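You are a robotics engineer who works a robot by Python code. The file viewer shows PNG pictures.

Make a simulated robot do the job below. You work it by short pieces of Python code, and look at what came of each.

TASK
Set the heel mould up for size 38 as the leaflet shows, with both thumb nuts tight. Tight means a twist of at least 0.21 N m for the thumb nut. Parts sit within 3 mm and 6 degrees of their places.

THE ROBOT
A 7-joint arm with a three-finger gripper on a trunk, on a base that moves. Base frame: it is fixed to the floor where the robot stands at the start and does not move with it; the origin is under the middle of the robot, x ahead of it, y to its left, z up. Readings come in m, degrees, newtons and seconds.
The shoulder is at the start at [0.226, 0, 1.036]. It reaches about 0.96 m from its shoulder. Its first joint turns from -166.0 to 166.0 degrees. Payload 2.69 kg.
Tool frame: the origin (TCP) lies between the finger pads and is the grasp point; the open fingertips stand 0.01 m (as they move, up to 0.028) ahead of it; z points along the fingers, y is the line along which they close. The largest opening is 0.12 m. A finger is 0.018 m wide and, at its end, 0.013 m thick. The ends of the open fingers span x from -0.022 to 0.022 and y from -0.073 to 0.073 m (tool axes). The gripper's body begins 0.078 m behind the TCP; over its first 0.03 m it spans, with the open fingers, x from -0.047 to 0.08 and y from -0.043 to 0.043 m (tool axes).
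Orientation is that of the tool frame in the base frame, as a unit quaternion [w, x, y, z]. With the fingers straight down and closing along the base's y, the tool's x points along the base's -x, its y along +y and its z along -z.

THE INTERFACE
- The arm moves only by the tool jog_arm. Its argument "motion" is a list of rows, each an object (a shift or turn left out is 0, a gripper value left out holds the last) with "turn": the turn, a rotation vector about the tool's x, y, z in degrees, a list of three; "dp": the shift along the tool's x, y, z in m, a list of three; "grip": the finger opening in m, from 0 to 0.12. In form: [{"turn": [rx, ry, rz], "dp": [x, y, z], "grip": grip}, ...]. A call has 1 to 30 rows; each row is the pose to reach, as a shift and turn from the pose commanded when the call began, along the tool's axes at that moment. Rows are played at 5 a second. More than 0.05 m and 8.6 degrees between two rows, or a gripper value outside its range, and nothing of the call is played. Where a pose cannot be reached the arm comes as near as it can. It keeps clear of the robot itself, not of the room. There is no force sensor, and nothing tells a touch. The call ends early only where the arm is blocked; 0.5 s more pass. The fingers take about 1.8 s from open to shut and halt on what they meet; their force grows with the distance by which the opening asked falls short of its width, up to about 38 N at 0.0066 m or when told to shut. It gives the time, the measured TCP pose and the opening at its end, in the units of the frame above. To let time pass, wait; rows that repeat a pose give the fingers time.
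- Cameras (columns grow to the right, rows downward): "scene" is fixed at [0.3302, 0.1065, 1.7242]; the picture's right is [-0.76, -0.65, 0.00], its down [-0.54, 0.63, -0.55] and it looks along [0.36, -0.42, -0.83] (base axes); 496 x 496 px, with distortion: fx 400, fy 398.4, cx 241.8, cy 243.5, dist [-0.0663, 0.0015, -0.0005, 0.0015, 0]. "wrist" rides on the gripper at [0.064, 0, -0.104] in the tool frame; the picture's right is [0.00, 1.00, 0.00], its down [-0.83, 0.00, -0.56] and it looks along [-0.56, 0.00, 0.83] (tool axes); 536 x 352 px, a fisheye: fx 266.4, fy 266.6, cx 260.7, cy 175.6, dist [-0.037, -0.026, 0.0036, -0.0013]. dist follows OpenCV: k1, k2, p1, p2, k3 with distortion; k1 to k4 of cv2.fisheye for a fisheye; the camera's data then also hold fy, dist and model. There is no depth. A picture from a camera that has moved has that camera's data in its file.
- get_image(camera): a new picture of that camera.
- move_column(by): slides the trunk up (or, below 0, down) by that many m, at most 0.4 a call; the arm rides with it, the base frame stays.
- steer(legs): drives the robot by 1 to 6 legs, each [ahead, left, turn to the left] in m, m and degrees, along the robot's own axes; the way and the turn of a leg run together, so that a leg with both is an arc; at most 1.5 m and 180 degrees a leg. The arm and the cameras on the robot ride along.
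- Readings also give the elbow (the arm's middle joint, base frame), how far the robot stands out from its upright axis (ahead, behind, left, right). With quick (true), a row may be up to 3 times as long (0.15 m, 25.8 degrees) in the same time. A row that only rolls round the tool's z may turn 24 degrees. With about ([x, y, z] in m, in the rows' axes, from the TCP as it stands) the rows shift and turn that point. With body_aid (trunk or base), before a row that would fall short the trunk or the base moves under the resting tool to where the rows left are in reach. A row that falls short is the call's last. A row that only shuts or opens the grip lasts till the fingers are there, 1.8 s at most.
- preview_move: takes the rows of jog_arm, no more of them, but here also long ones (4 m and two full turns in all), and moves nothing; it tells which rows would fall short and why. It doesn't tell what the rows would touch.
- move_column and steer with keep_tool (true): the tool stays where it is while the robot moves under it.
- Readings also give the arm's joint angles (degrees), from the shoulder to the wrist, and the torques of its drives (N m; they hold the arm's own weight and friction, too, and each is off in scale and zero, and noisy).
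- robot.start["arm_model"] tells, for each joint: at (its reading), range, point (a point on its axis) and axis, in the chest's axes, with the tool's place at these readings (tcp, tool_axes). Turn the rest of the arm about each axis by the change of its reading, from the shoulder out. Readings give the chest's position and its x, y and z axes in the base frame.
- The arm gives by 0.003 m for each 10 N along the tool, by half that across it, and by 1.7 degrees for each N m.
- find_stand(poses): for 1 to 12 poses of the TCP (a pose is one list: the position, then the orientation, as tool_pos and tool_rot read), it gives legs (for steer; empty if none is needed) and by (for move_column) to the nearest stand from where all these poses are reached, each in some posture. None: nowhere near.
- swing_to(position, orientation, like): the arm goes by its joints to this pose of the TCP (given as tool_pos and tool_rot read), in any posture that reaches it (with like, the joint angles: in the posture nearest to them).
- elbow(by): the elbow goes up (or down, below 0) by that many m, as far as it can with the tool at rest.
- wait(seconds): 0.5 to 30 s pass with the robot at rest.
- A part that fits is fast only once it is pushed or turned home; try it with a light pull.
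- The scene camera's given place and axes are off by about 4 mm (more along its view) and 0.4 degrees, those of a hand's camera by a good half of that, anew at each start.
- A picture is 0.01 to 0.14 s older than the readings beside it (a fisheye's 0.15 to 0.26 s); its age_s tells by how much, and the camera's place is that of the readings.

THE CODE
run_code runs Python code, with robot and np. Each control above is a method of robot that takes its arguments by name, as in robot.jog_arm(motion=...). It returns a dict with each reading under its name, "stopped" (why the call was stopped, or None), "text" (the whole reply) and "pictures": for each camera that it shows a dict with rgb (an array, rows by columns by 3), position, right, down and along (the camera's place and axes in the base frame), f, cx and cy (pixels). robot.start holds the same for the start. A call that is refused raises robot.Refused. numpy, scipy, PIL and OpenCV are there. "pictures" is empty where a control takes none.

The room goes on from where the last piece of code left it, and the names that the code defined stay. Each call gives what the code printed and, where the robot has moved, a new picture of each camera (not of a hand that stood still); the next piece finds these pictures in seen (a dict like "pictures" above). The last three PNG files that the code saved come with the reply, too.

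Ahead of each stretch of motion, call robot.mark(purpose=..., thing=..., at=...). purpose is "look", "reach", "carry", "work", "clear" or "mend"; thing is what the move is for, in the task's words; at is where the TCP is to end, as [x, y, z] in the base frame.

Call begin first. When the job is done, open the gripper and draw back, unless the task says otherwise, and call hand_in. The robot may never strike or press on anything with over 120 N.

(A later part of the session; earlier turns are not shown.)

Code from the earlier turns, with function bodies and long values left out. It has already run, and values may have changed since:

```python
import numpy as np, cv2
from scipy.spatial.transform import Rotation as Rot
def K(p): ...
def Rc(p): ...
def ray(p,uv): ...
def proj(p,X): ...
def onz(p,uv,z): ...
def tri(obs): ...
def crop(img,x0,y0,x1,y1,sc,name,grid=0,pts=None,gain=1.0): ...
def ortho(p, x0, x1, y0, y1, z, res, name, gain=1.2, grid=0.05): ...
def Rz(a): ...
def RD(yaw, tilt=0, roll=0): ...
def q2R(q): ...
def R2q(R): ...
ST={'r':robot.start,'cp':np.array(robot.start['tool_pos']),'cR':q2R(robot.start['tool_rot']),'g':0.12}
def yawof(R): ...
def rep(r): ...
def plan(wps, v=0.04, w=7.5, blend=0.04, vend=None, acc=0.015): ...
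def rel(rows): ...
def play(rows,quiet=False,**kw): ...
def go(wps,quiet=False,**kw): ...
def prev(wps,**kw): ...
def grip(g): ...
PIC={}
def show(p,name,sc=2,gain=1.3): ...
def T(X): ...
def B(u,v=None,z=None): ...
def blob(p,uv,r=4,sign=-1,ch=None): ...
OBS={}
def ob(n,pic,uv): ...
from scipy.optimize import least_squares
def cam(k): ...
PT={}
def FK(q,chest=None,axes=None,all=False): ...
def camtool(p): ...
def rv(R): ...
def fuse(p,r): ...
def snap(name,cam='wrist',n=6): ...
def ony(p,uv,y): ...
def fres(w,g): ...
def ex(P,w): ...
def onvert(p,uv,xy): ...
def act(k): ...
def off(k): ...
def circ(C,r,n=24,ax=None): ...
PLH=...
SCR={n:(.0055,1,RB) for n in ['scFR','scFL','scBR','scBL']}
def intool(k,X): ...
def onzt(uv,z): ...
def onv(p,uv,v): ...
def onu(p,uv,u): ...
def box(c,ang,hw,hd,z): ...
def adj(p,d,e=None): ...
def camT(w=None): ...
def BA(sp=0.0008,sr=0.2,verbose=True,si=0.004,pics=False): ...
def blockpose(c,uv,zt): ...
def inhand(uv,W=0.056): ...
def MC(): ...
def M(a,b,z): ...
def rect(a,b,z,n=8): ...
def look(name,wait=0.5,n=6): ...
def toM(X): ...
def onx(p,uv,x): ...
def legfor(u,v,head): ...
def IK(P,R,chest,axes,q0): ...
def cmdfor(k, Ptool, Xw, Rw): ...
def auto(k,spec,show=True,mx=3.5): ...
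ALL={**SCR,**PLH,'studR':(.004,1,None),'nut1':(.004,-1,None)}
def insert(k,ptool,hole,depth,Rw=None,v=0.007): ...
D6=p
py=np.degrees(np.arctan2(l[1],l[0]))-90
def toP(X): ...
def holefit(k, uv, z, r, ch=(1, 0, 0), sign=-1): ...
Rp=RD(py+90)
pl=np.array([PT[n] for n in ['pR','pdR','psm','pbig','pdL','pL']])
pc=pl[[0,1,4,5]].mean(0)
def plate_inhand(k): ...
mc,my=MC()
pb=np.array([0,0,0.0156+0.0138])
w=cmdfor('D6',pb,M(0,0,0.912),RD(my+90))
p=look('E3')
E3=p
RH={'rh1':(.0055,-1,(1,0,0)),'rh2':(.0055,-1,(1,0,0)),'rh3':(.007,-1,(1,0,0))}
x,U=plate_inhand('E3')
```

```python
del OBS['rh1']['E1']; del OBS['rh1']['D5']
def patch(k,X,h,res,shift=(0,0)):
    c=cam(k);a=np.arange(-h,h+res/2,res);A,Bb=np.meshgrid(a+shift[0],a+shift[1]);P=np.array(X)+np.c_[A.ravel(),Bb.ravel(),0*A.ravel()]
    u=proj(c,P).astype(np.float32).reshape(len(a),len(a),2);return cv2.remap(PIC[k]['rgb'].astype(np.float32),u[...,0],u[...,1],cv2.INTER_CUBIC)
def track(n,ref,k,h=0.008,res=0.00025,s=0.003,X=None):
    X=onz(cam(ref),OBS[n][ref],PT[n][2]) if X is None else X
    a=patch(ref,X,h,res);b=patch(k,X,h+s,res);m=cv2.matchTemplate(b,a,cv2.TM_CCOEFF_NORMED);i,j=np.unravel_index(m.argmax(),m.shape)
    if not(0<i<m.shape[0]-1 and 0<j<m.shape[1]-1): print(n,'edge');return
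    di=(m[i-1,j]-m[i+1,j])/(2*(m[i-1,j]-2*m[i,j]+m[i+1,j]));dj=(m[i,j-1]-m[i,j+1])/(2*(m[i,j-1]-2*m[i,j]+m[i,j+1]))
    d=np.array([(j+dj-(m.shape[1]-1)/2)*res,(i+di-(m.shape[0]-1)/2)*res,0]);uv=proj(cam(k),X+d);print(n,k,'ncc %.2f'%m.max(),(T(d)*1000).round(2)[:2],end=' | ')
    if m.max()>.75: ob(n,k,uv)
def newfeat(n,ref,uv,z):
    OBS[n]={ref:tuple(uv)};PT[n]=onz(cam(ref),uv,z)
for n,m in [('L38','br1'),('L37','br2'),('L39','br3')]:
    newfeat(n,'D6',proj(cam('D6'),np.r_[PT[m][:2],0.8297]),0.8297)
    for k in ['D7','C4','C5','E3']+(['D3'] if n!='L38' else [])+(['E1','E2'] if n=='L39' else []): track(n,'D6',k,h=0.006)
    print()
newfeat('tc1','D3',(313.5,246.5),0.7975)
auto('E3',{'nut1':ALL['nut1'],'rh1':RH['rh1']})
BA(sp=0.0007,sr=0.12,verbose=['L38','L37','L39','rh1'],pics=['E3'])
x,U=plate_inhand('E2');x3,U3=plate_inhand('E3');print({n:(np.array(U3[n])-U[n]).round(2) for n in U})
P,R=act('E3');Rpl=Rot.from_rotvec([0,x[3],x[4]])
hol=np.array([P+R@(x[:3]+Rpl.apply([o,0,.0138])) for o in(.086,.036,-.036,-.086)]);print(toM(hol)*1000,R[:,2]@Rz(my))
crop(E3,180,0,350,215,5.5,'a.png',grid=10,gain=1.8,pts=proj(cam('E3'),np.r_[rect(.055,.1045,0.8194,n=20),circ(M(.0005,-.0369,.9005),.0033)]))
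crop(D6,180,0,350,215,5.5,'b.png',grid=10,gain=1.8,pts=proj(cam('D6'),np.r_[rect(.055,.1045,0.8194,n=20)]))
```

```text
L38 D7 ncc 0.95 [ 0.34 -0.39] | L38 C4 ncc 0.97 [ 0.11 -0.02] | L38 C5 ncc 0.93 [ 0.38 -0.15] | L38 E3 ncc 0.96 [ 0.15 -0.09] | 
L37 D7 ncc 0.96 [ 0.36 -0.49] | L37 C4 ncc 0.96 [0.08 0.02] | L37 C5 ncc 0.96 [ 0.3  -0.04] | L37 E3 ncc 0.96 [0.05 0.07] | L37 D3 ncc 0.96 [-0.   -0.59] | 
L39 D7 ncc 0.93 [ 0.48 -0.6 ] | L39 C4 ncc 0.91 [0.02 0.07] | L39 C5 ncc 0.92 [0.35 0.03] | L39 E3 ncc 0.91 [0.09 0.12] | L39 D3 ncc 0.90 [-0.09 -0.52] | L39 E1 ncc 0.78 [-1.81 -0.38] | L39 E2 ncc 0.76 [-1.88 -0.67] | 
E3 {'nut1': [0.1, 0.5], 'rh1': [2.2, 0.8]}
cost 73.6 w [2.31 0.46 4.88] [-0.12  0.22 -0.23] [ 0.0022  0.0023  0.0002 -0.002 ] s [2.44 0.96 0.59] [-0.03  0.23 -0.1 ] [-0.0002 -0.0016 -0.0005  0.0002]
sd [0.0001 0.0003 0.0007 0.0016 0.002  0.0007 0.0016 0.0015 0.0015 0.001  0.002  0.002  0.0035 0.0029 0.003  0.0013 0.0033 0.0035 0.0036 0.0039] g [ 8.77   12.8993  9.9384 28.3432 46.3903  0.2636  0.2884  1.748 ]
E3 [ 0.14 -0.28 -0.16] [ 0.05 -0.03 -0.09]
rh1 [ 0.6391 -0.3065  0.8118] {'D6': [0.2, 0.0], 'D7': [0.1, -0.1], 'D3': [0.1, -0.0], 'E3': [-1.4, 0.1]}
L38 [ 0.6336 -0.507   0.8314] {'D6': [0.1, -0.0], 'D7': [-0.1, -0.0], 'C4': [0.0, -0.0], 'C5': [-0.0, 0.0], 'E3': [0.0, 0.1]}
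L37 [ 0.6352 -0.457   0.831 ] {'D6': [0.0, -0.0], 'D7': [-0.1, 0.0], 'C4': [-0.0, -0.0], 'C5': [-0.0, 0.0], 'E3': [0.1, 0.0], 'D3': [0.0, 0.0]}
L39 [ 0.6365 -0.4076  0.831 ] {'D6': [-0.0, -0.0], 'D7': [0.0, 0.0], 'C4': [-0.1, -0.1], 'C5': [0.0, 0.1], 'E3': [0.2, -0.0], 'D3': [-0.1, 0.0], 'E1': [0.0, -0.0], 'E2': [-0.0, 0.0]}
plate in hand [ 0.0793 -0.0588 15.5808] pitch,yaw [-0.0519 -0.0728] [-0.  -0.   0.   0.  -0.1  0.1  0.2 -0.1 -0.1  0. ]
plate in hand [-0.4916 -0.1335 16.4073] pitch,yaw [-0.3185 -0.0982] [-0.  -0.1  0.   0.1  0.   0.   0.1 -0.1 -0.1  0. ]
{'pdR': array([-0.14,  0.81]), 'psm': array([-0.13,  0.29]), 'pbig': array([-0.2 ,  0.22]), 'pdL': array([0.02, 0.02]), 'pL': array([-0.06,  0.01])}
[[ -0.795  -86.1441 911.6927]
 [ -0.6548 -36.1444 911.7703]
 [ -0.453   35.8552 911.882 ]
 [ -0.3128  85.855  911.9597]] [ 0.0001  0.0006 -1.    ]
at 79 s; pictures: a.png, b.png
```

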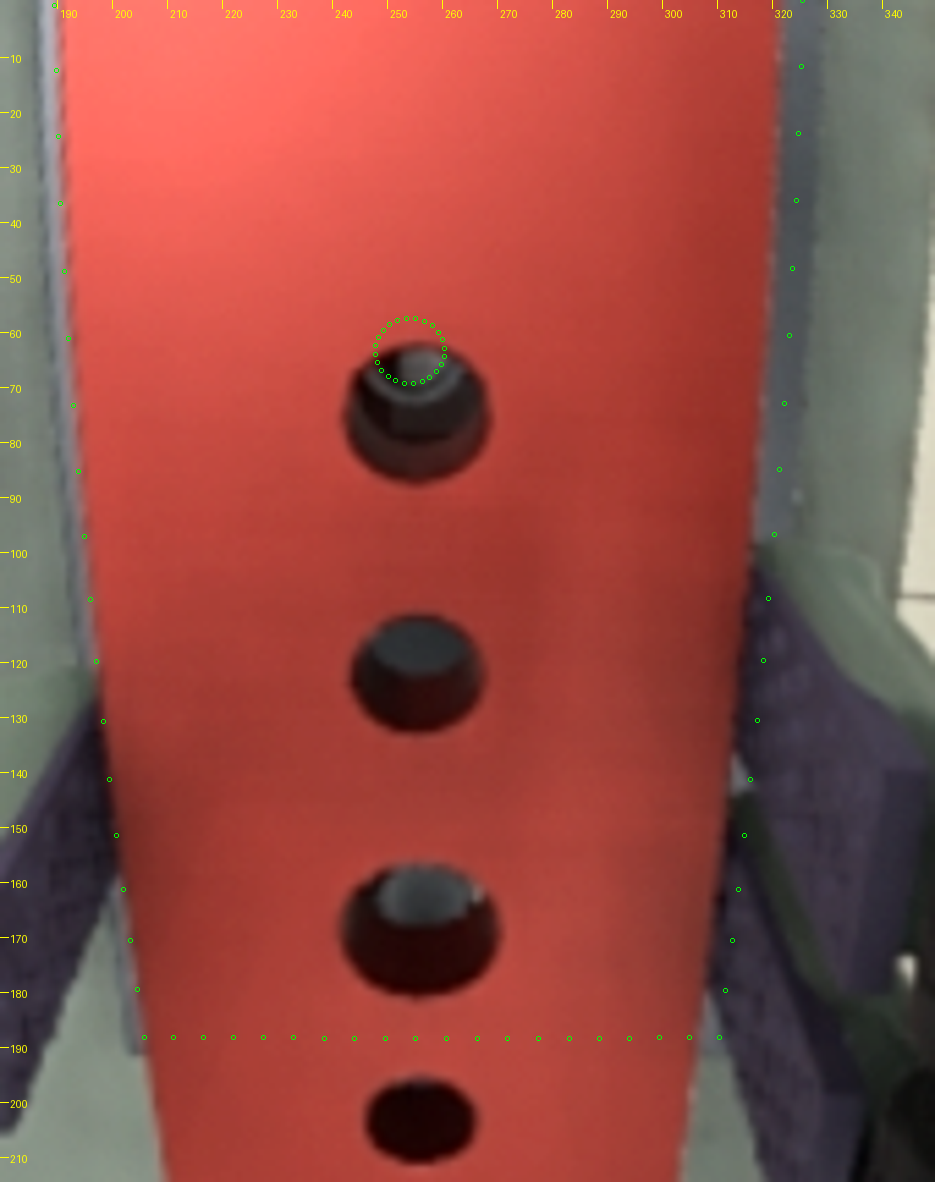

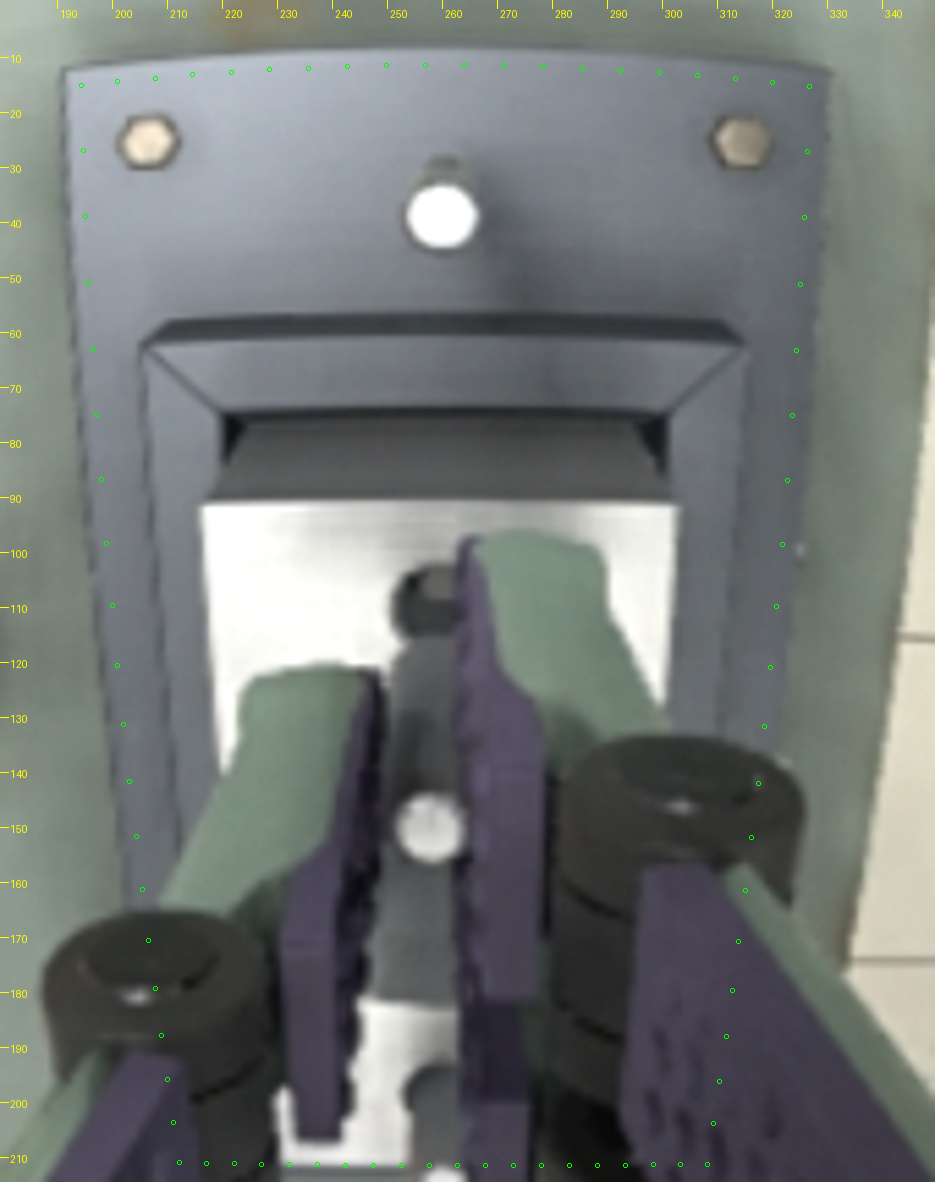

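```python
del OBS['rh1']['E3']
BA(sp=0.0007,sr=0.12,verbose=False,pics=['E3'])
mc,my=MC();P,R=act('E3')
hol=np.array([P+R@(x[:3]+Rpl.apply([o,0,.0138])) for o in(.086,-.086)]);hm=toM(hol);print(hm*1000)
dy=np.degrees(np.arctan2(hm[1,0]-hm[0,0],hm[1,1]-hm[0,1]));print(dy)
pb=x[:3]+[0,0,.0138]
r=insert('E3',pb,M(0,0,0.906),0.906-0.8803+0.0012,Rw=Rz(dy)@R,v=0.005)
p=look('E4');E4=p
x4,U4=plate_inhand('E4')
crop(p,130,0,400,300,4,'a.png',grid=20,gain=1.4)
```

```text
cost 65.8 w [2.3  0.47 4.87] [-0.11  0.23 -0.23] [ 0.0023  0.0023  0.0001 -0.0021] s [2.47 0.92 0.62] [-0.03  0.23 -0.09] [-0.0002 -0.0016 -0.0006  0.0002]
sd [0.0001 0.0003 0.0007 0.0016 0.002  0.0007 0.0016 0.0015 0.0015 0.001  0.002  0.002  0.0035 0.0029 0.003  0.0013 0.0033 0.0035 0.0036 0.0039] g [ 8.7699 12.8991  9.9391 28.3469 46.3964  0.2649  0.2899  1.7462]
E3 [ 0.12 -0.32 -0.22] [-0.02  0.01 -0.01]
[[ -0.707  -86.2321 911.7344]
 [ -0.4803  85.7677 911.7927]]
0.0755427882625757
t 80.4 pos [0.605, -0.1545, 0.9199] yaw 114.91 z [ 0.0043  0.0067 -1.    ] w 0.0555 stopped None
  meas-cmd mm [-3.   0.7 12.5] rot [-0.   -0.18 -0.05] q [-116.9, 101.8, 75.1, 128.4, 71.8, 93.9, 76.5] tq [-0.6, 9.76, 0.53, 0.05, 0.23, 0.09, 0.22] elbow [0.2598, -0.2589, 1.1181]
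E4 cam [-1.2  0.9 12.3] [-0.08 -0.2  -0.31] fk [-1.9  1.1 13.7] [-0.15 -0.24 -0.04] read [-2.4  1.9 12.5] [-0.16 -0.22 -0.05]
plate in hand [-2.0041  0.0799 14.9906] pitch,yaw [-1.5466  0.0736] [ 0.  -0.1  0.   0.3 -0.  -0.1 -0.1 -0.1  0.1  0.1]
at 81 s; pictures: scene, wrist, a.png
```

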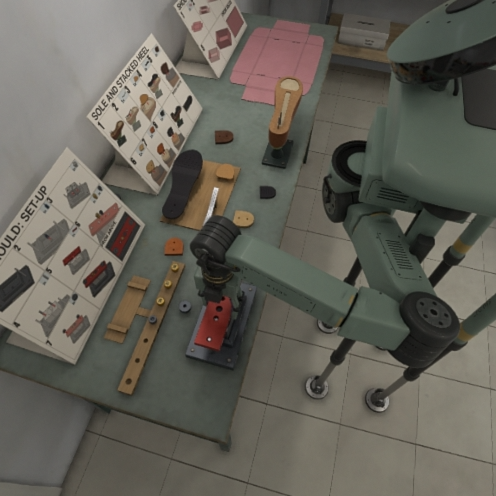

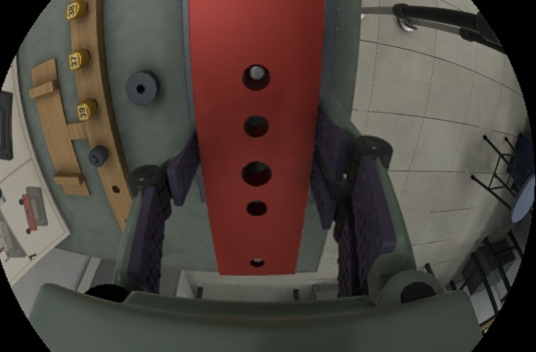

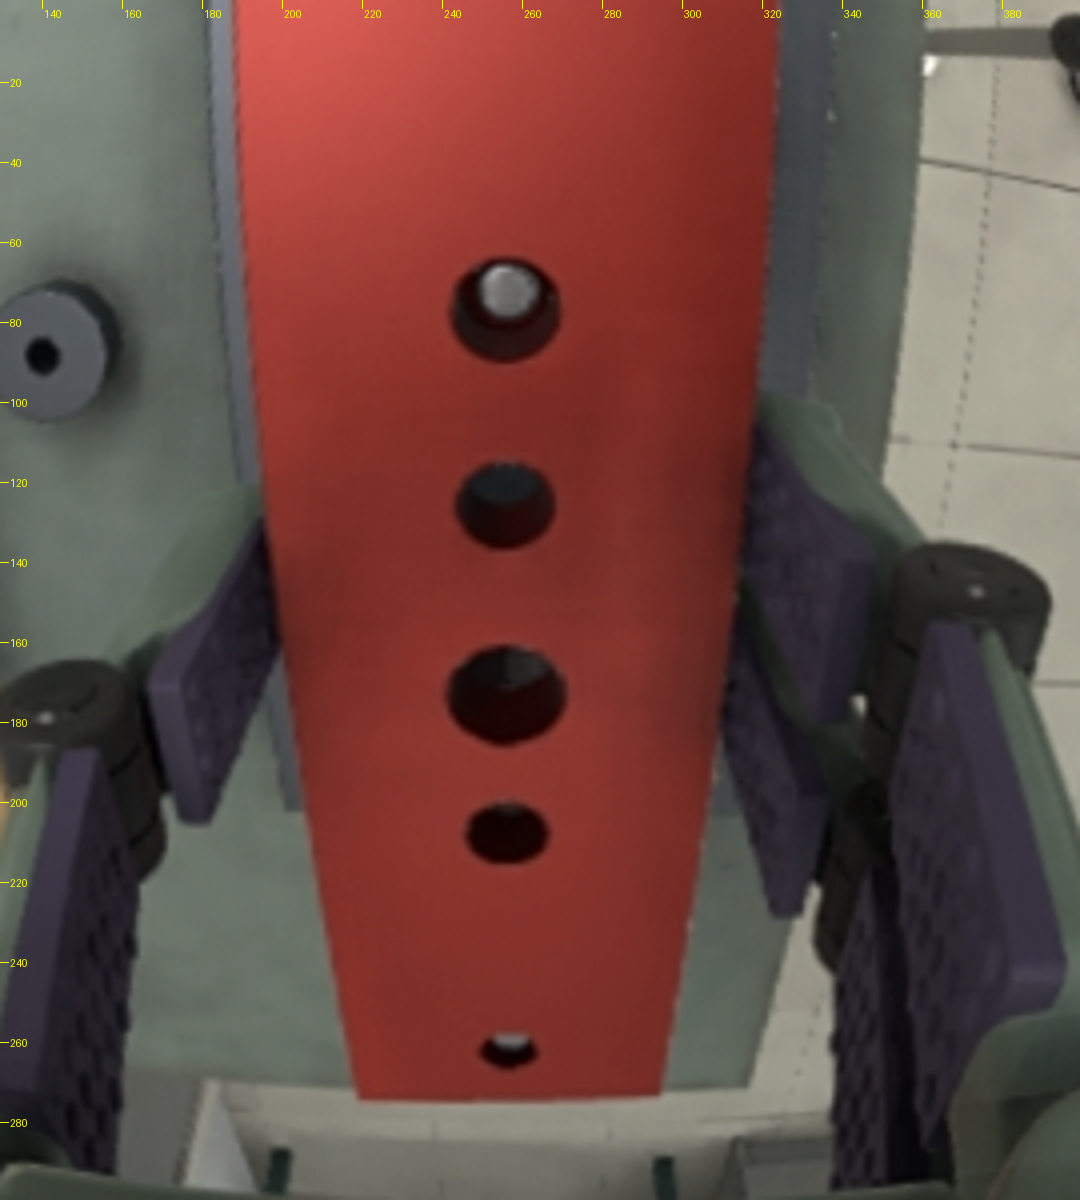

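```python
for n in ['L38','L37','L39']: track(n,'D6','E4',h=0.006)
auto('E4',{'nut1':ALL['nut1'],'rh1':RH['rh1']})
BA(sp=0.0007,sr=0.12,verbose=False,pics=['E4'])
def plate_edge(k,x0):
    ct=camT();offs={'pdR':(0.036,.00575),'psm':(0.013,.0055),'pbig':(-0.013,.0075),'pdL':(-0.036,.00575),'pL':(-0.086,.005)}
    g=PIC[k]['rgb'].astype(np.float32);g=g[...,0]-0.5*(g[...,1]+g[...,2]);x=np.r_[x0[:5],0.]
    def Rx(x): return Rot.from_rotvec([x[5],x[3],x[4]])
    for it in range(3):
        E=[];nm=[]
        for n,(o_,r_) in offs.items():
            for a in np.linspace(0,2*np.pi,24,endpoint=False):
                rr=np.linspace(r_-.0015,r_+.0015,40);u=proj(ct,x[:3]+Rx(x).apply(np.array([o_,0,0])+np.outer(rr,[np.cos(a),np.sin(a),0]))).astype(np.float32)
                v=cv2.remap(g,u[None,:,0],u[None,:,1],cv2.INTER_CUBIC)[0];d=np.clip(np.gradient(v),0,None);m=d*(d>.5*d.max());E.append((m[:,None]*u).sum(0)/m.sum());nm.append((o_,r_))
        D=ray(ct,np.array(E));nm=np.array(nm)
        def f(y):
            R_=Rx(y).as_matrix();o=(ct['position']-y[:3])@R_;d=D@R_;X=o+d*(-o[2]/d[:,2])[:,None];return np.r_[(np.hypot(X[:,0]-nm[:,0],X[:,1])-nm[:,1]-y[6])*1000,y[5]*100]
        o=least_squares(f,np.r_[x,0],loss='soft_l1',f_scale=.15,x_scale=1e-3);x=o.x[:6]
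    print(k,'plate',x[:3]*1000,'pitch,yaw,roll',np.degrees(x[3:]),'dr',o.x[6]*1000,np.std(o.fun));return x
xe2=plate_edge('E2',x);xe3=plate_edge('E3',x);xe4=plate_edge('E4',x4)
P,R=act('E4');Rq=Rot.from_rotvec([0,xe4[3],xe4[4]])
print(toM(np.array([P+R@(xe4[:3]+Rq.apply([o,0,.0138])) for o in(.086,.036,-.036,-.086)]))*1000,R[:,2]@Rz(my))
s=snap('S6','scene',n=10)
crop(s,185,280,245,365,12,'b.png',grid=10,gain=1.6)
crop(E4,236,55,276,95,20,'a.png',grid=5,gain=2.5)
crop(E4,236,190,276,280,12,'c.png',grid=5,gain=2.5)
```

```text
L38 E4 ncc 0.94 [-0.61  0.12] | L37 E4 ncc 0.95 [-0.64  0.02] | L39 E4 ncc 0.90 [-0.75 -0.01] | E4 {'nut1': [0.5, -0.1], 'rh1': [0.3, -0.2]}
cost 66.1 w [2.3  0.47 4.86] [-0.11  0.22 -0.23] [ 0.0023  0.0023  0.0001 -0.002 ] s [2.49 0.92 0.59] [-0.03  0.23 -0.09] [-0.0002 -0.0016 -0.0005  0.0002]
sd [0.0001 0.0003 0.0007 0.0016 0.002  0.0007 0.0016 0.0015 0.0015 0.001  0.002  0.002  0.0035 0.0029 0.003  0.0013 0.0033 0.0035 0.0036 0.0039] g [ 8.7704 12.8996  9.9398 28.3495 46.3997  0.2677  0.2909  1.7465]
E4 [ 0.26 -0.08  0.23] [ 0.   -0.02  0.01]
E2 plate [-0.232  -0.0703 15.6431] pitch,yaw,roll [ 0.1298 -0.0395 -0.0148] dr -0.07964879053270128 0.18754507083905975
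E3 plate [-0.157  -0.0786 15.5506] pitch,yaw,roll [ 0.1409 -0.0244  0.0034] dr -0.08613616817309924 0.15911270218195747
E4 plate [-0.3422  0.1468 11.7036] pitch,yaw,roll [0.3582 0.0863 0.0216] dr -0.07044085879815397 0.1438605761537731
[[  0.416  -85.2044 895.0057]
 [  0.4423 -35.2044 894.9442]
 [  0.4801  36.7955 894.8556]
 [  0.5063  86.7954 894.7941]] [ 0.0049  0.005  -1.    ]
at 81 s; pictures: b.png, a.png, c.png
```

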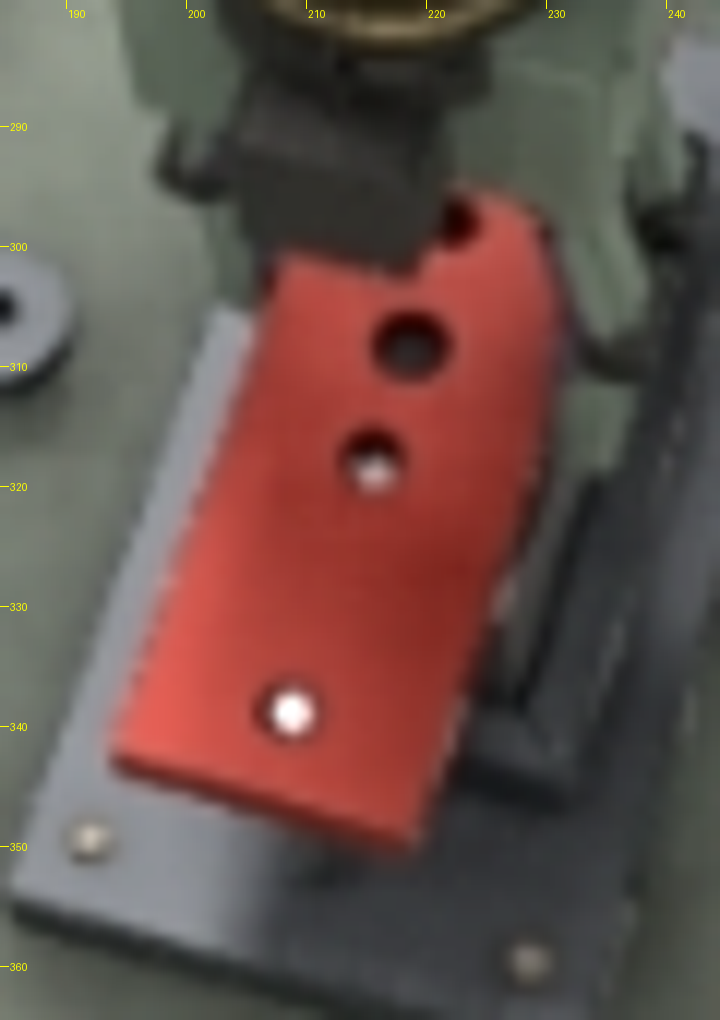

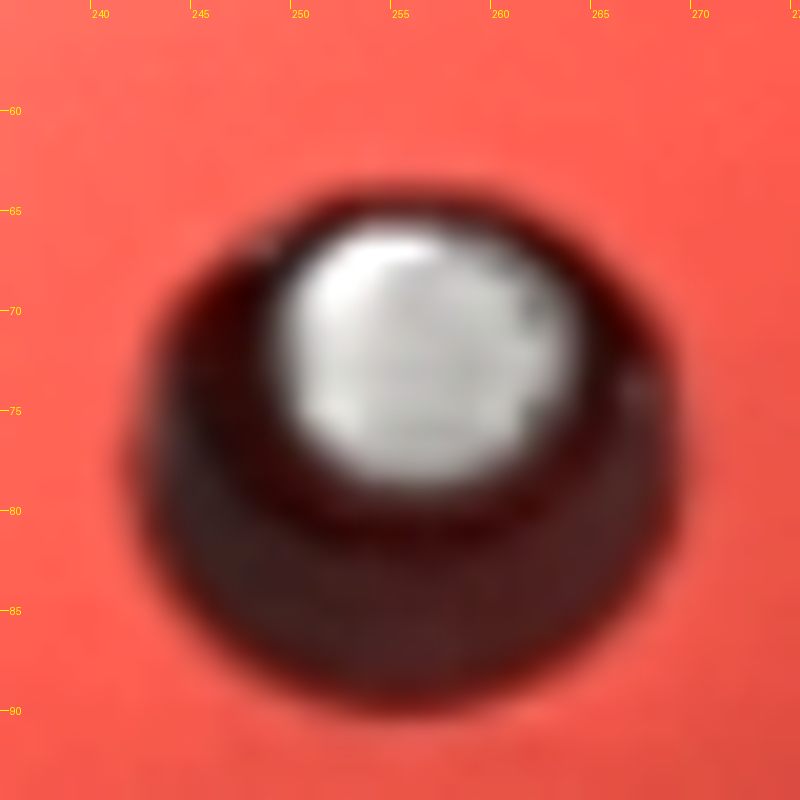

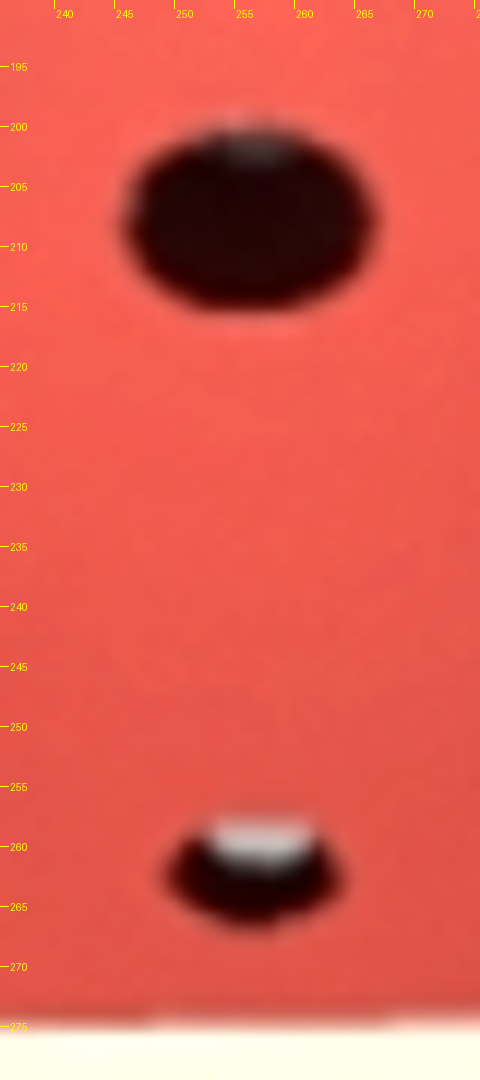

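```python
for z in (0.898,0.9005,0.903):
    C,rr,e=holefit('E4',(256.5,72),z,.0033,(.3,.4,.3),1);print(z,toM(C)*1000,rr*2000,e)
C,rr,e=holefit('D1',OBS['dow1']['D1'],PT['dow1'][2],.0033,(.3,.4,.3),1);print('ref top dia',rr*2000,e)
for k in ['D6','D7']:
    print(k,toM(onz(cam(k),blob(PIC[k],proj(cam(k),M(0,.0368,.9005)),5,1),0.9005))*1000)
ub=[blob(PIC[k],proj(cam(k),M(0,.0368,.9005)),5,1) for k in['D6','D7']]
c=cam('S6');print('scene: L dowel',toM(onz(c,(215.6,318.8),0.9005))*1000,'hole',toM(onz(c,(215.5,317.9),0.9087))*1000,'stud',toM(onz(c,blob(s,(208.8,338.8),2,1),0.906))*1000,'hole',toM(onz(c,(208.6,338.4),0.9087))*1000)
for k in ['D4','D7']:
    P,R=act(k);print(k,'held dowel top',toM(P+R@[-.0003,.001,.0125])*1000)
# profile of the plate's lower hole edge
ct=camT()
crop(E3,236,55,276,135,12,'a.png',grid=5,gain=2.5,pts=np.r_[proj(ct,circ(xe3[:3]+[.036,0,.0138],.00575)),proj(ct,circ(xe3[:3]+[.013,0,.0138],.0055))])
crop(E4,236,55,276,95,20,'b.png',grid=5,gain=2.5,pts=np.r_[proj(ct,circ(xe4[:3]+[.036,0,0],.00575)),proj(cam('E4'),circ(M(0.0003,-.0365,.8975),.005))])
```

```text
0.898 [  0.2114 -35.1537 898.    ] 6.307548306994671 0.16115379698157675
0.9005 [  0.1765 -35.6692 900.5   ] 6.156502688069214 0.1613842844655468
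0.903 [  0.1326 -36.1897 903.    ] 6.007147608306927 0.15661808435558675
ref top dia 6.0535616221142154 0.1340235646184907
D6 [ -0.1619  36.6539 900.5   ]
D7 [ -0.3402  36.5879 900.5   ]
scene: L dowel [  1.0619  36.5079 900.5   ] hole [  0.4769  37.7148 908.7   ] stud [  0.1596  86.244  906.    ] hole [  0.5469  86.264  908.7   ]
D4 held dowel top [ -0.381   37.4868 901.614 ]
D7 held dowel top [  0.9788 -36.9251 901.7274]
at 81 s; pictures: a.png, b.png
```

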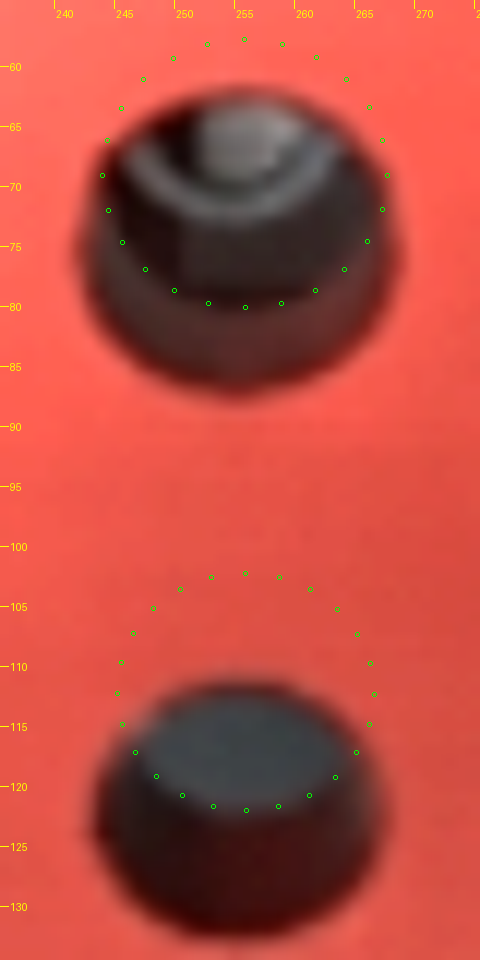

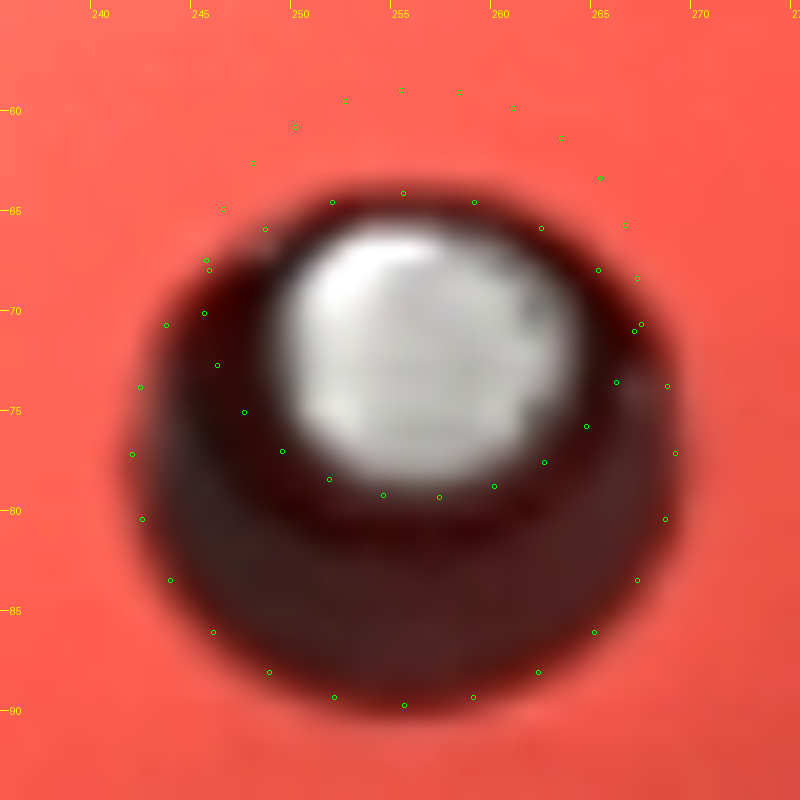

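```python
print(onvert(cam('A5'),(69.5,186.5),PT['studR']),onvert(cam('A5'),(444.5,193.5),PT['studL']))
robot.mark(purpose='mend',thing='red plate',at=M(0,0,0.906).tolist())
mc,my=MC();Rm_=Rz(my)
c0=ST['cp'].copy();dz=0.0128-0.001-0.003
play([(c0+[0,0,dz*.55],ST['cR'],ST['g']),(c0+[0,0,dz],ST['cR'],ST['g']),(c0+Rm_@[-0.0004,-0.0008,dz],ST['cR'],ST['g']),(c0+Rm_@[-0.0007,-0.0014,dz],ST['cR'],ST['g'])])
def plate_state(k,x0):
    p=look(k)
    for n in ['L38','L37','L39']: track(n,'D6',k,h=0.006)
    auto(k,{'nut1':ALL['nut1'],'rh1':RH['rh1']},mx=1.6)
    BA(sp=0.0007,sr=0.12,verbose=False)
    xe=plate_edge(k,x0);P,R=act(k);Rq=Rot.from_rotvec([0,xe[3],xe[4]])
    print(toM(np.array([P+R@(xe[:3]+Rq.apply([o,0,.0138])) for o in(.086,-.086)]))*1000,R[:,2]@Rz(my));return xe
xe5=plate_state('E5',xe4)
crop(PIC['E5'],200,40,320,285,5,'a.png',grid=20,gain=1.8)
```

```text
(np.float64(0.8941127710915003), np.float64(0.0008639649766474212)) (np.float64(0.8942366281050129), np.float64(7.820693986380575e-05))
t 81.9 pos [0.6046, -0.1568, 0.9177] yaw 114.75 z [-0.0006  0.0028 -1.    ] w 0.0555 stopped None
  meas-cmd mm [-3.3 -0.   1.5] rot [-0.35 -0.09  0.11] q [-117.1, 101.7, 75.2, 128.9, 71.7, 93.9, 76.4] tq [-0.99, 14.45, -9.46, -2.26, -0.36, 0.22, 0.16] elbow [0.26, -0.2562, 1.117]
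E5 cam [-1.   0.3  1.7] [-0.47  0.09 -0.19] fk [-0.9  0.4  1.6] [-0.41  0.08  0.12] read [-3.   1.5  1.7] [-0.45 -0.03  0.11]
L38 E5 ncc 0.94 [ 0.49 -0.2 ] | L37 E5 ncc 0.96 [ 0.39 -0.11] | L39 E5 ncc 0.94 [ 0.31 -0.04] | E5 {'nut1': [-0.3, 0.1], 'rh1': [-0.2, 0.0]}
cost 66.2 w [2.3  0.47 4.86] [-0.11  0.22 -0.23] [ 0.0023  0.0022  0.0001 -0.002 ] s [2.48 0.93 0.61] [-0.03  0.23 -0.09] [-0.0002 -0.0016 -0.0005  0.0002]
E5 plate [-0.4426  0.1429 11.9185] pitch,yaw,roll [0.2331 0.0605 0.0229] dr -0.0491886963694161 0.1618022885911015
[[ -0.9648 -87.0082 892.2779]
 [ -0.481   84.99   891.6727]] [-0.0012  0.0006 -1.    ]
at 82 s; pictures: scene, wrist, a.png
```

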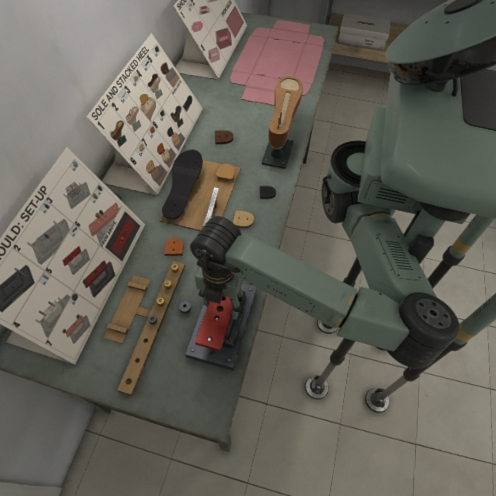

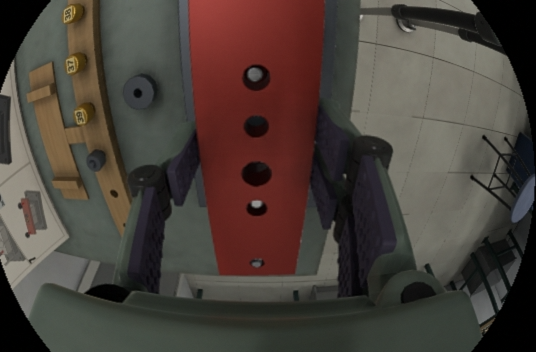

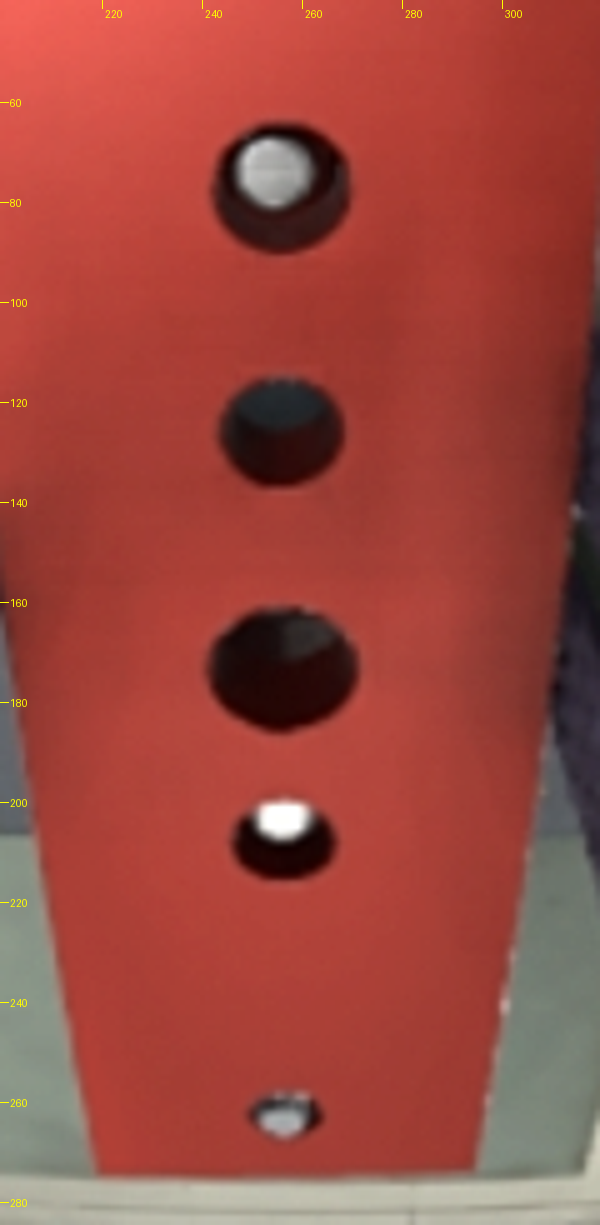

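```python
robot.mark(purpose='carry',thing='red plate',at=M(0,0,0.906).tolist())
c0=ST['cp'].copy()
r=go([(c0+Rm_@[0.0003,0.0003,-0.003],ST['cR'],None,0.004),(c0+Rm_@[0.0003,0.0003,-0.0118],ST['cR'],None,0.005)],blend=0.001)
xe6=plate_state('E6',xe5)
crop(PIC['E6'],200,40,320,285,5,'a.png',grid=20,gain=1.8)
```

```text
t 83.5 pos [0.6048, -0.1558, 0.9079] yaw 114.91 z [ 0.0005  0.0044 -1.    ] w 0.0555 stopped None
  meas-cmd mm [-3.3  0.6  3.5] rot [-0.26 -0.16 -0.05] q [-117.2, 101.5, 76.9, 129.3, 73.0, 92.6, 76.3] tq [-1.11, 12.88, -7.54, -1.13, 0.12, 0.27, 0.08] elbow [0.2606, -0.2599, 1.1161]
E6 cam [-1.1  1.6  3.7] [-0.32 -0.05 -0.32] fk [-2.4  1.3  2.2] [-0.36 -0.12  0.07] read [-2.7  1.9  3.4] [-0.29  0.   -0.05]
L38 E6 ncc 0.94 [-0.62  0.3 ] | L37 E6 ncc 0.95 [-0.77  0.29] | L39 E6 ncc 0.92 [-0.78  0.21] | E6 {'nut1': [0.7, 0.3], 'rh1': [0.5, 0.0]}
cost 66.7 w [2.31 0.48 4.84] [-0.11  0.22 -0.23] [ 0.0023  0.0022  0.0001 -0.002 ] s [2.49 0.93 0.56] [-0.03  0.23 -0.09] [-0.0002 -0.0016 -0.0005  0.0002]
E6 plate [-0.403   0.1553 11.8615] pitch,yaw,roll [-0.1079  0.1284  0.0098] dr 0.0631008033394566 0.31611950314906967
[[ -0.3707 -86.1927 881.6556]
 [ -0.0002  85.8054 882.3795]] [ 0.0017  0.0023 -1.    ]
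at 84 s; pictures: scene, wrist, a.png
```

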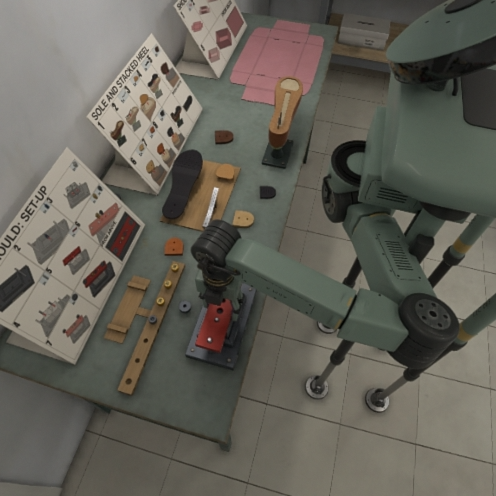

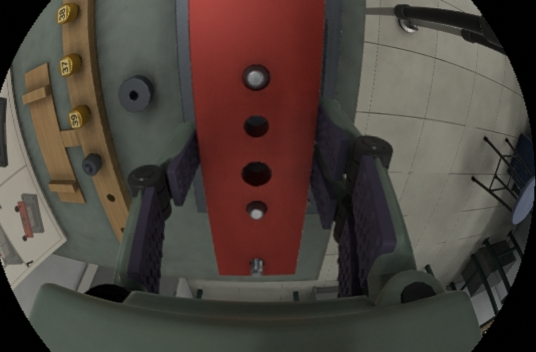

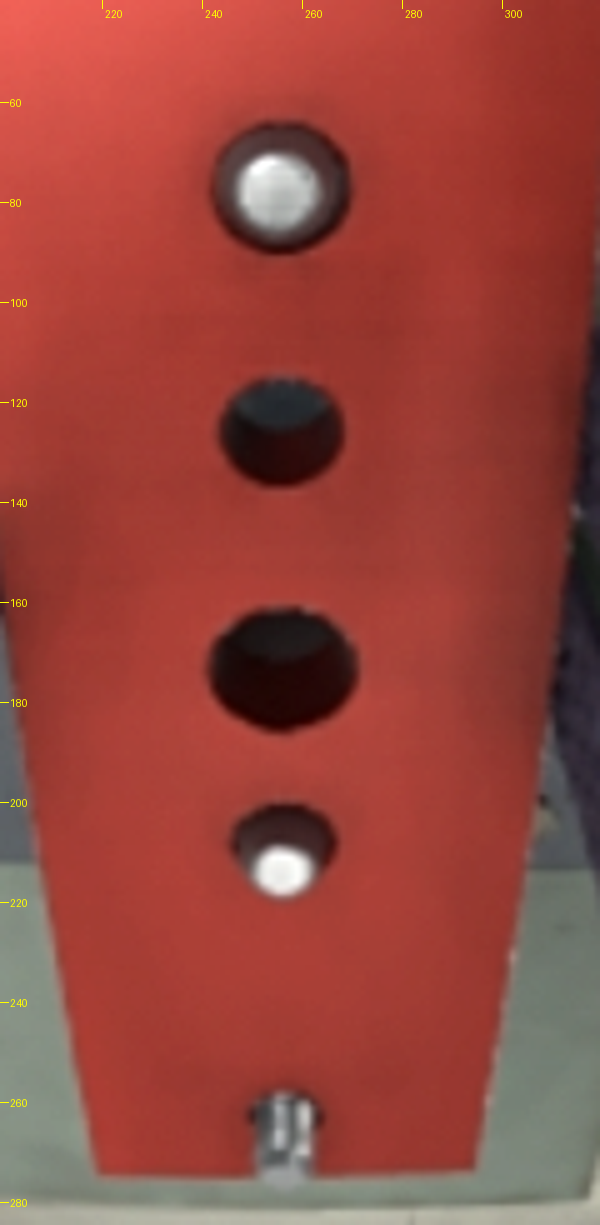

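```python
robot.mark(purpose='clear',thing='red plate',at=(ST['cp']+[0,0,0.05]).tolist())
c0=ST['cp'].copy()
play([(c0+[0,0,0.0015],ST['cR'],0.056),(c0+[0,0,0.002],ST['cR'],0.068),(c0+[0,0,0.003],ST['cR'],0.072)],quiet=True)
b38=np.r_[PT['L38'][:2],0.831]
robot.mark(purpose='reach',thing='size plug 38',at=(b38+[0,0,0.018]).tolist())
R90=RD(my+90)
w=cmdfor('D6',[0,0,0],b38+[0,0,0.05],R90)
r=go([(np.r_[c0[:2],0.962],ST['cR'],0.07),(np.r_[w[0][:2],0.935],w[1],0.04),(*w,0.034,0.025)],blend=0.03)
p=look('F1');F1=p
s=snap('S7','scene',n=8)
crop(p,0,0,536,352,2.4,'a.png',grid=20,gain=1.4,pts=proj(cam('F1'),[PT[n] for n in ['L38','L37','L39','nut1','scBR','studR','o1','o2']]))
crop(p,220,85,300,200,9,'b.png',grid=10,gain=1.4,pts=proj(cam('F1'),[PT[n] for n in ['L38','L37']]))
crop(s,185,260,260,370,9,'c.png',grid=10,gain=1.5)
```

```text
t 87.5 pos [0.7918, -0.1797, 0.8795] yaw 115.07 z [ 0.0011  0.0017 -1.    ] w 0.0346 stopped None
  meas-cmd mm [-1.6 -0.  -0.2] rot [-0.3   0.   -0.28] q [-85.1, 106.2, 87.2, 118.0, 74.4, 84.9, 57.4] tq [-1.07, 15.19, -8.32, -1.98, 0.18, 0.15, 0.11] elbow [0.4306, -0.1668, 1.1371]
F1 cam [-0.6  1.5 -0.4] [-0.33  0.09 -0.49] fk [-1.1  1.6  0.7] [-0.31  0.02 -0.18] read [-1.3  0.6 -0.1] [-0.39  0.07 -0.28]
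at 88 s; pictures: scene, wrist, a.png, b.png, c.png
```

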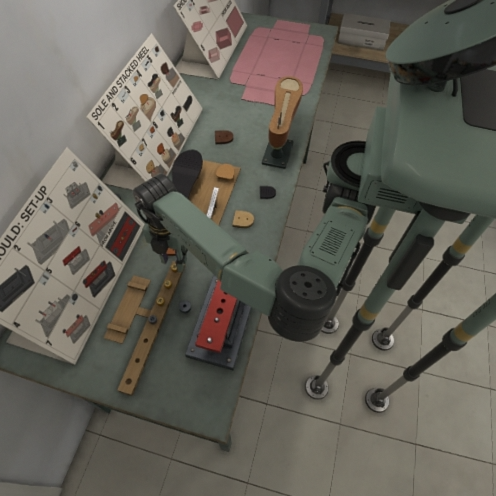

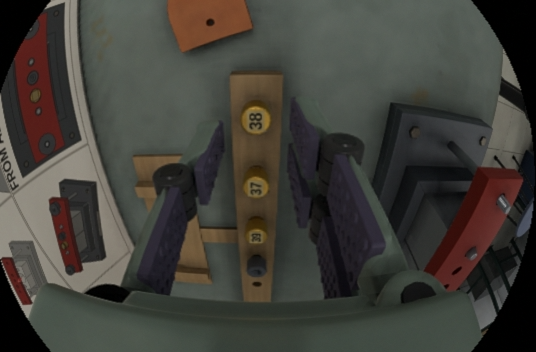

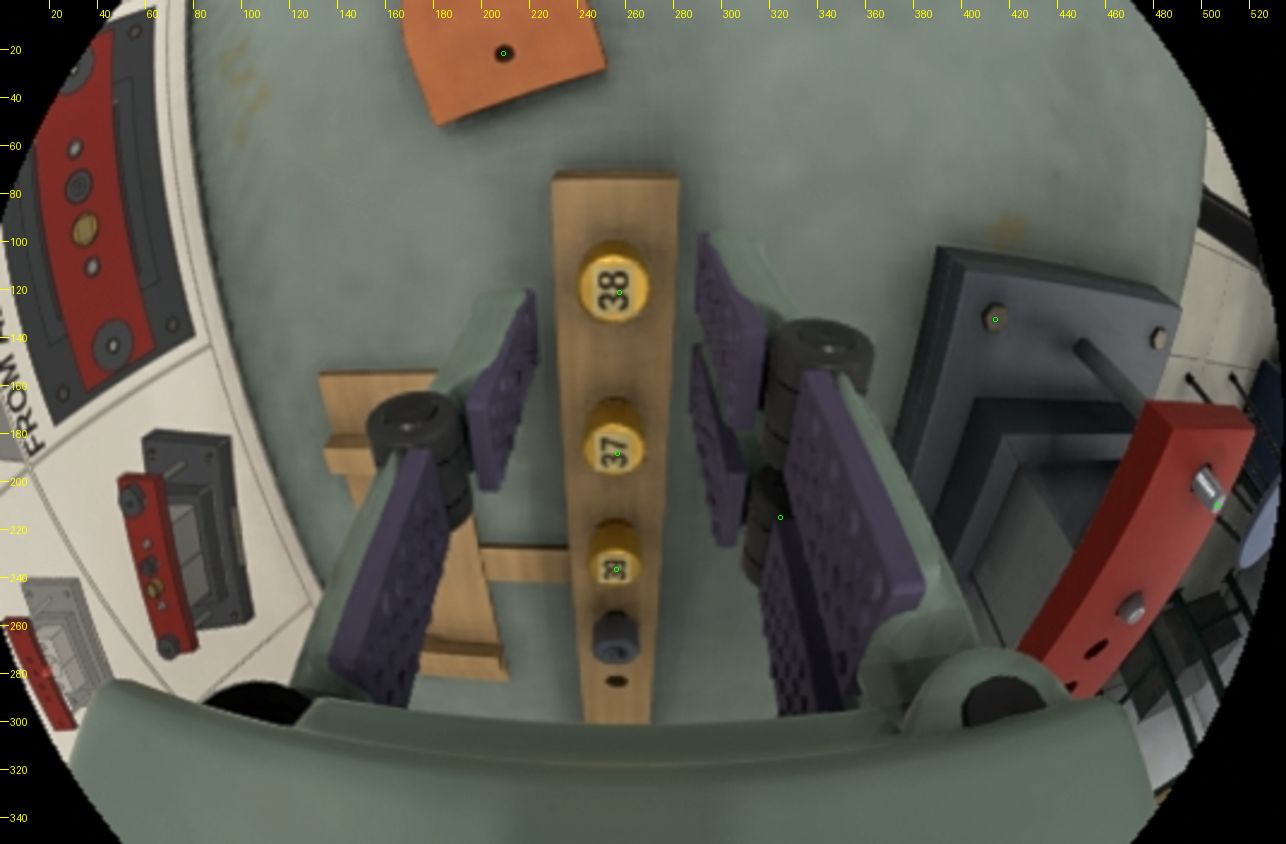

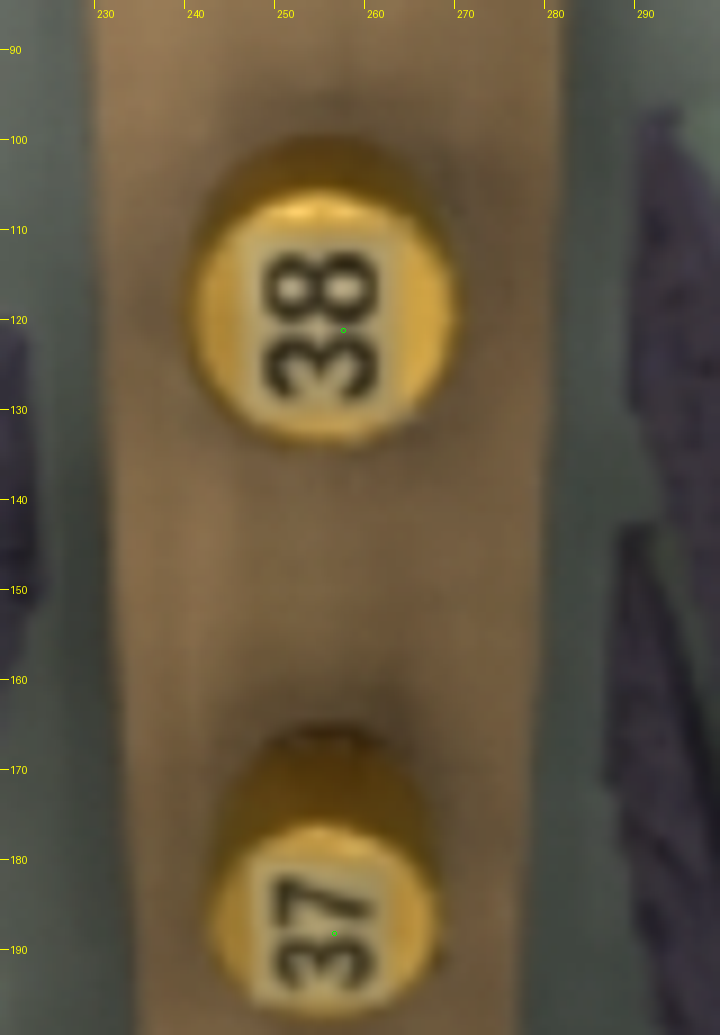

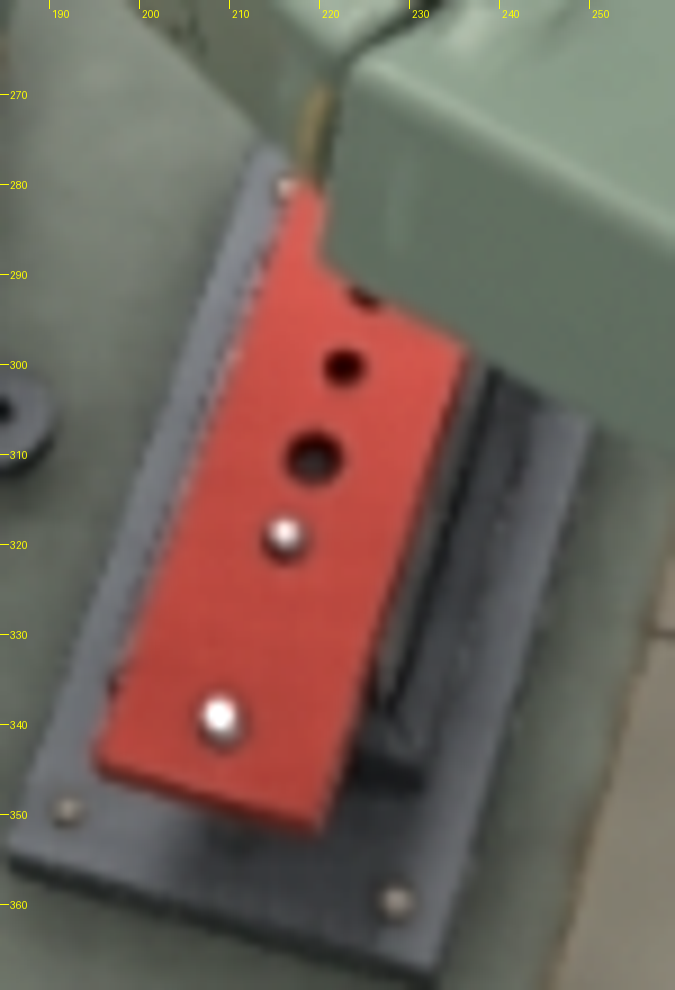

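```python
auto('F1',{'o2':(.0025,-1,(1,0,0)),'scBR':SCR['scBR'],'scFR':SCR['scFR']},mx=2)
ob('br1','F1',(255.2,120.3));ob('br2','F1',(255.4,187.6))
BA(sp=0.0007,sr=0.12,verbose=['br1','br2'],pics=['F1'])
c=cam('F1');b38=onz(c,(255.2,120.2),0.8303);print(T(b38),np.linalg.norm(np.subtract(*onz(c,[(239.8,119.3),(270.7,119.3)],0.8288))))
w=cmdfor('F1',[0,0.0005,0.0178],b38,R90)
r=go([(*w,0.028)],v=0.018,quiet=True)
r=grip(0.013)
p=look('F2');F2=p
crop(p,210,90,310,190,10,'a.png',grid=10,gain=1.6,pts=proj(camT(),np.r_[circ([0,.0005,.019],.0095),circ([0,.0005,.0355],.0095)]))
```

```text
F1 {'o2': [0.3, 0.2], 'scBR': [0.4, -0.6], 'scFR': 'rej'}
cost 67.9 w [2.32 0.48 4.79] [-0.1   0.2  -0.22] [ 0.0024  0.0021  0.     -0.002 ] s [2.54 0.83 0.57] [-0.04  0.23 -0.09] [-0.0002 -0.0015 -0.0006  0.0002]
sd [0.0001 0.0003 0.0007 0.0016 0.002  0.0007 0.0016 0.0015 0.0014 0.001  0.0019 0.002  0.0035 0.0029 0.003  0.0013 0.0033 0.0035 0.0036 0.0039] g [ 8.7741 12.9044  9.9421 28.3639 46.421   0.2901  0.2992  1.7508]
F1 [0.23 0.12 0.11] [ 0.   -0.01 -0.1 ]
br1 [ 0.6353 -0.5071  0.8303] {'A1': [0.1, 0.0], 'S0': [-0.1, 0.2], 'B1': [-0.0, 0.2], 'F1': [0.1, 0.0]}
br2 [ 0.6364 -0.4569  0.8306] {'A1': [0.2, -0.2], 'S0': [-0.2, -0.2], 'A2': [-0.1, -0.3], 'B1': [-0.1, 0.4], 'F1': [-0.0, 0.2]}
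[ 0.6354 -0.5071  0.8303] 0.018793456984174343
t 89.7 pos [0.7936, -0.1776, 0.8466] yaw 115.07 z [ 0. -0. -1.] w 0.0188 stopped None
  meas-cmd mm [-1.2  1.6 -1.4] rot [-0.33  0.05 -0.34] q [-84.4, 104.1, 90.9, 118.7, 78.0, 82.5, 56.6] tq [-1.46, 15.21, -8.72, -1.02, 0.12, 0.22, 0.16] elbow [0.4346, -0.1587, 1.1246]
F2 cam [-0.9  0.6 -0.9] [-0.33  0.09 -0.46] fk [-1.1  2.4  0.2] [-0.29  0.04 -0.36] read [-0.4  2.  -1.4] [-0.33  0.05 -0.34]
at 90 s; pictures: scene, wrist, a.png
```

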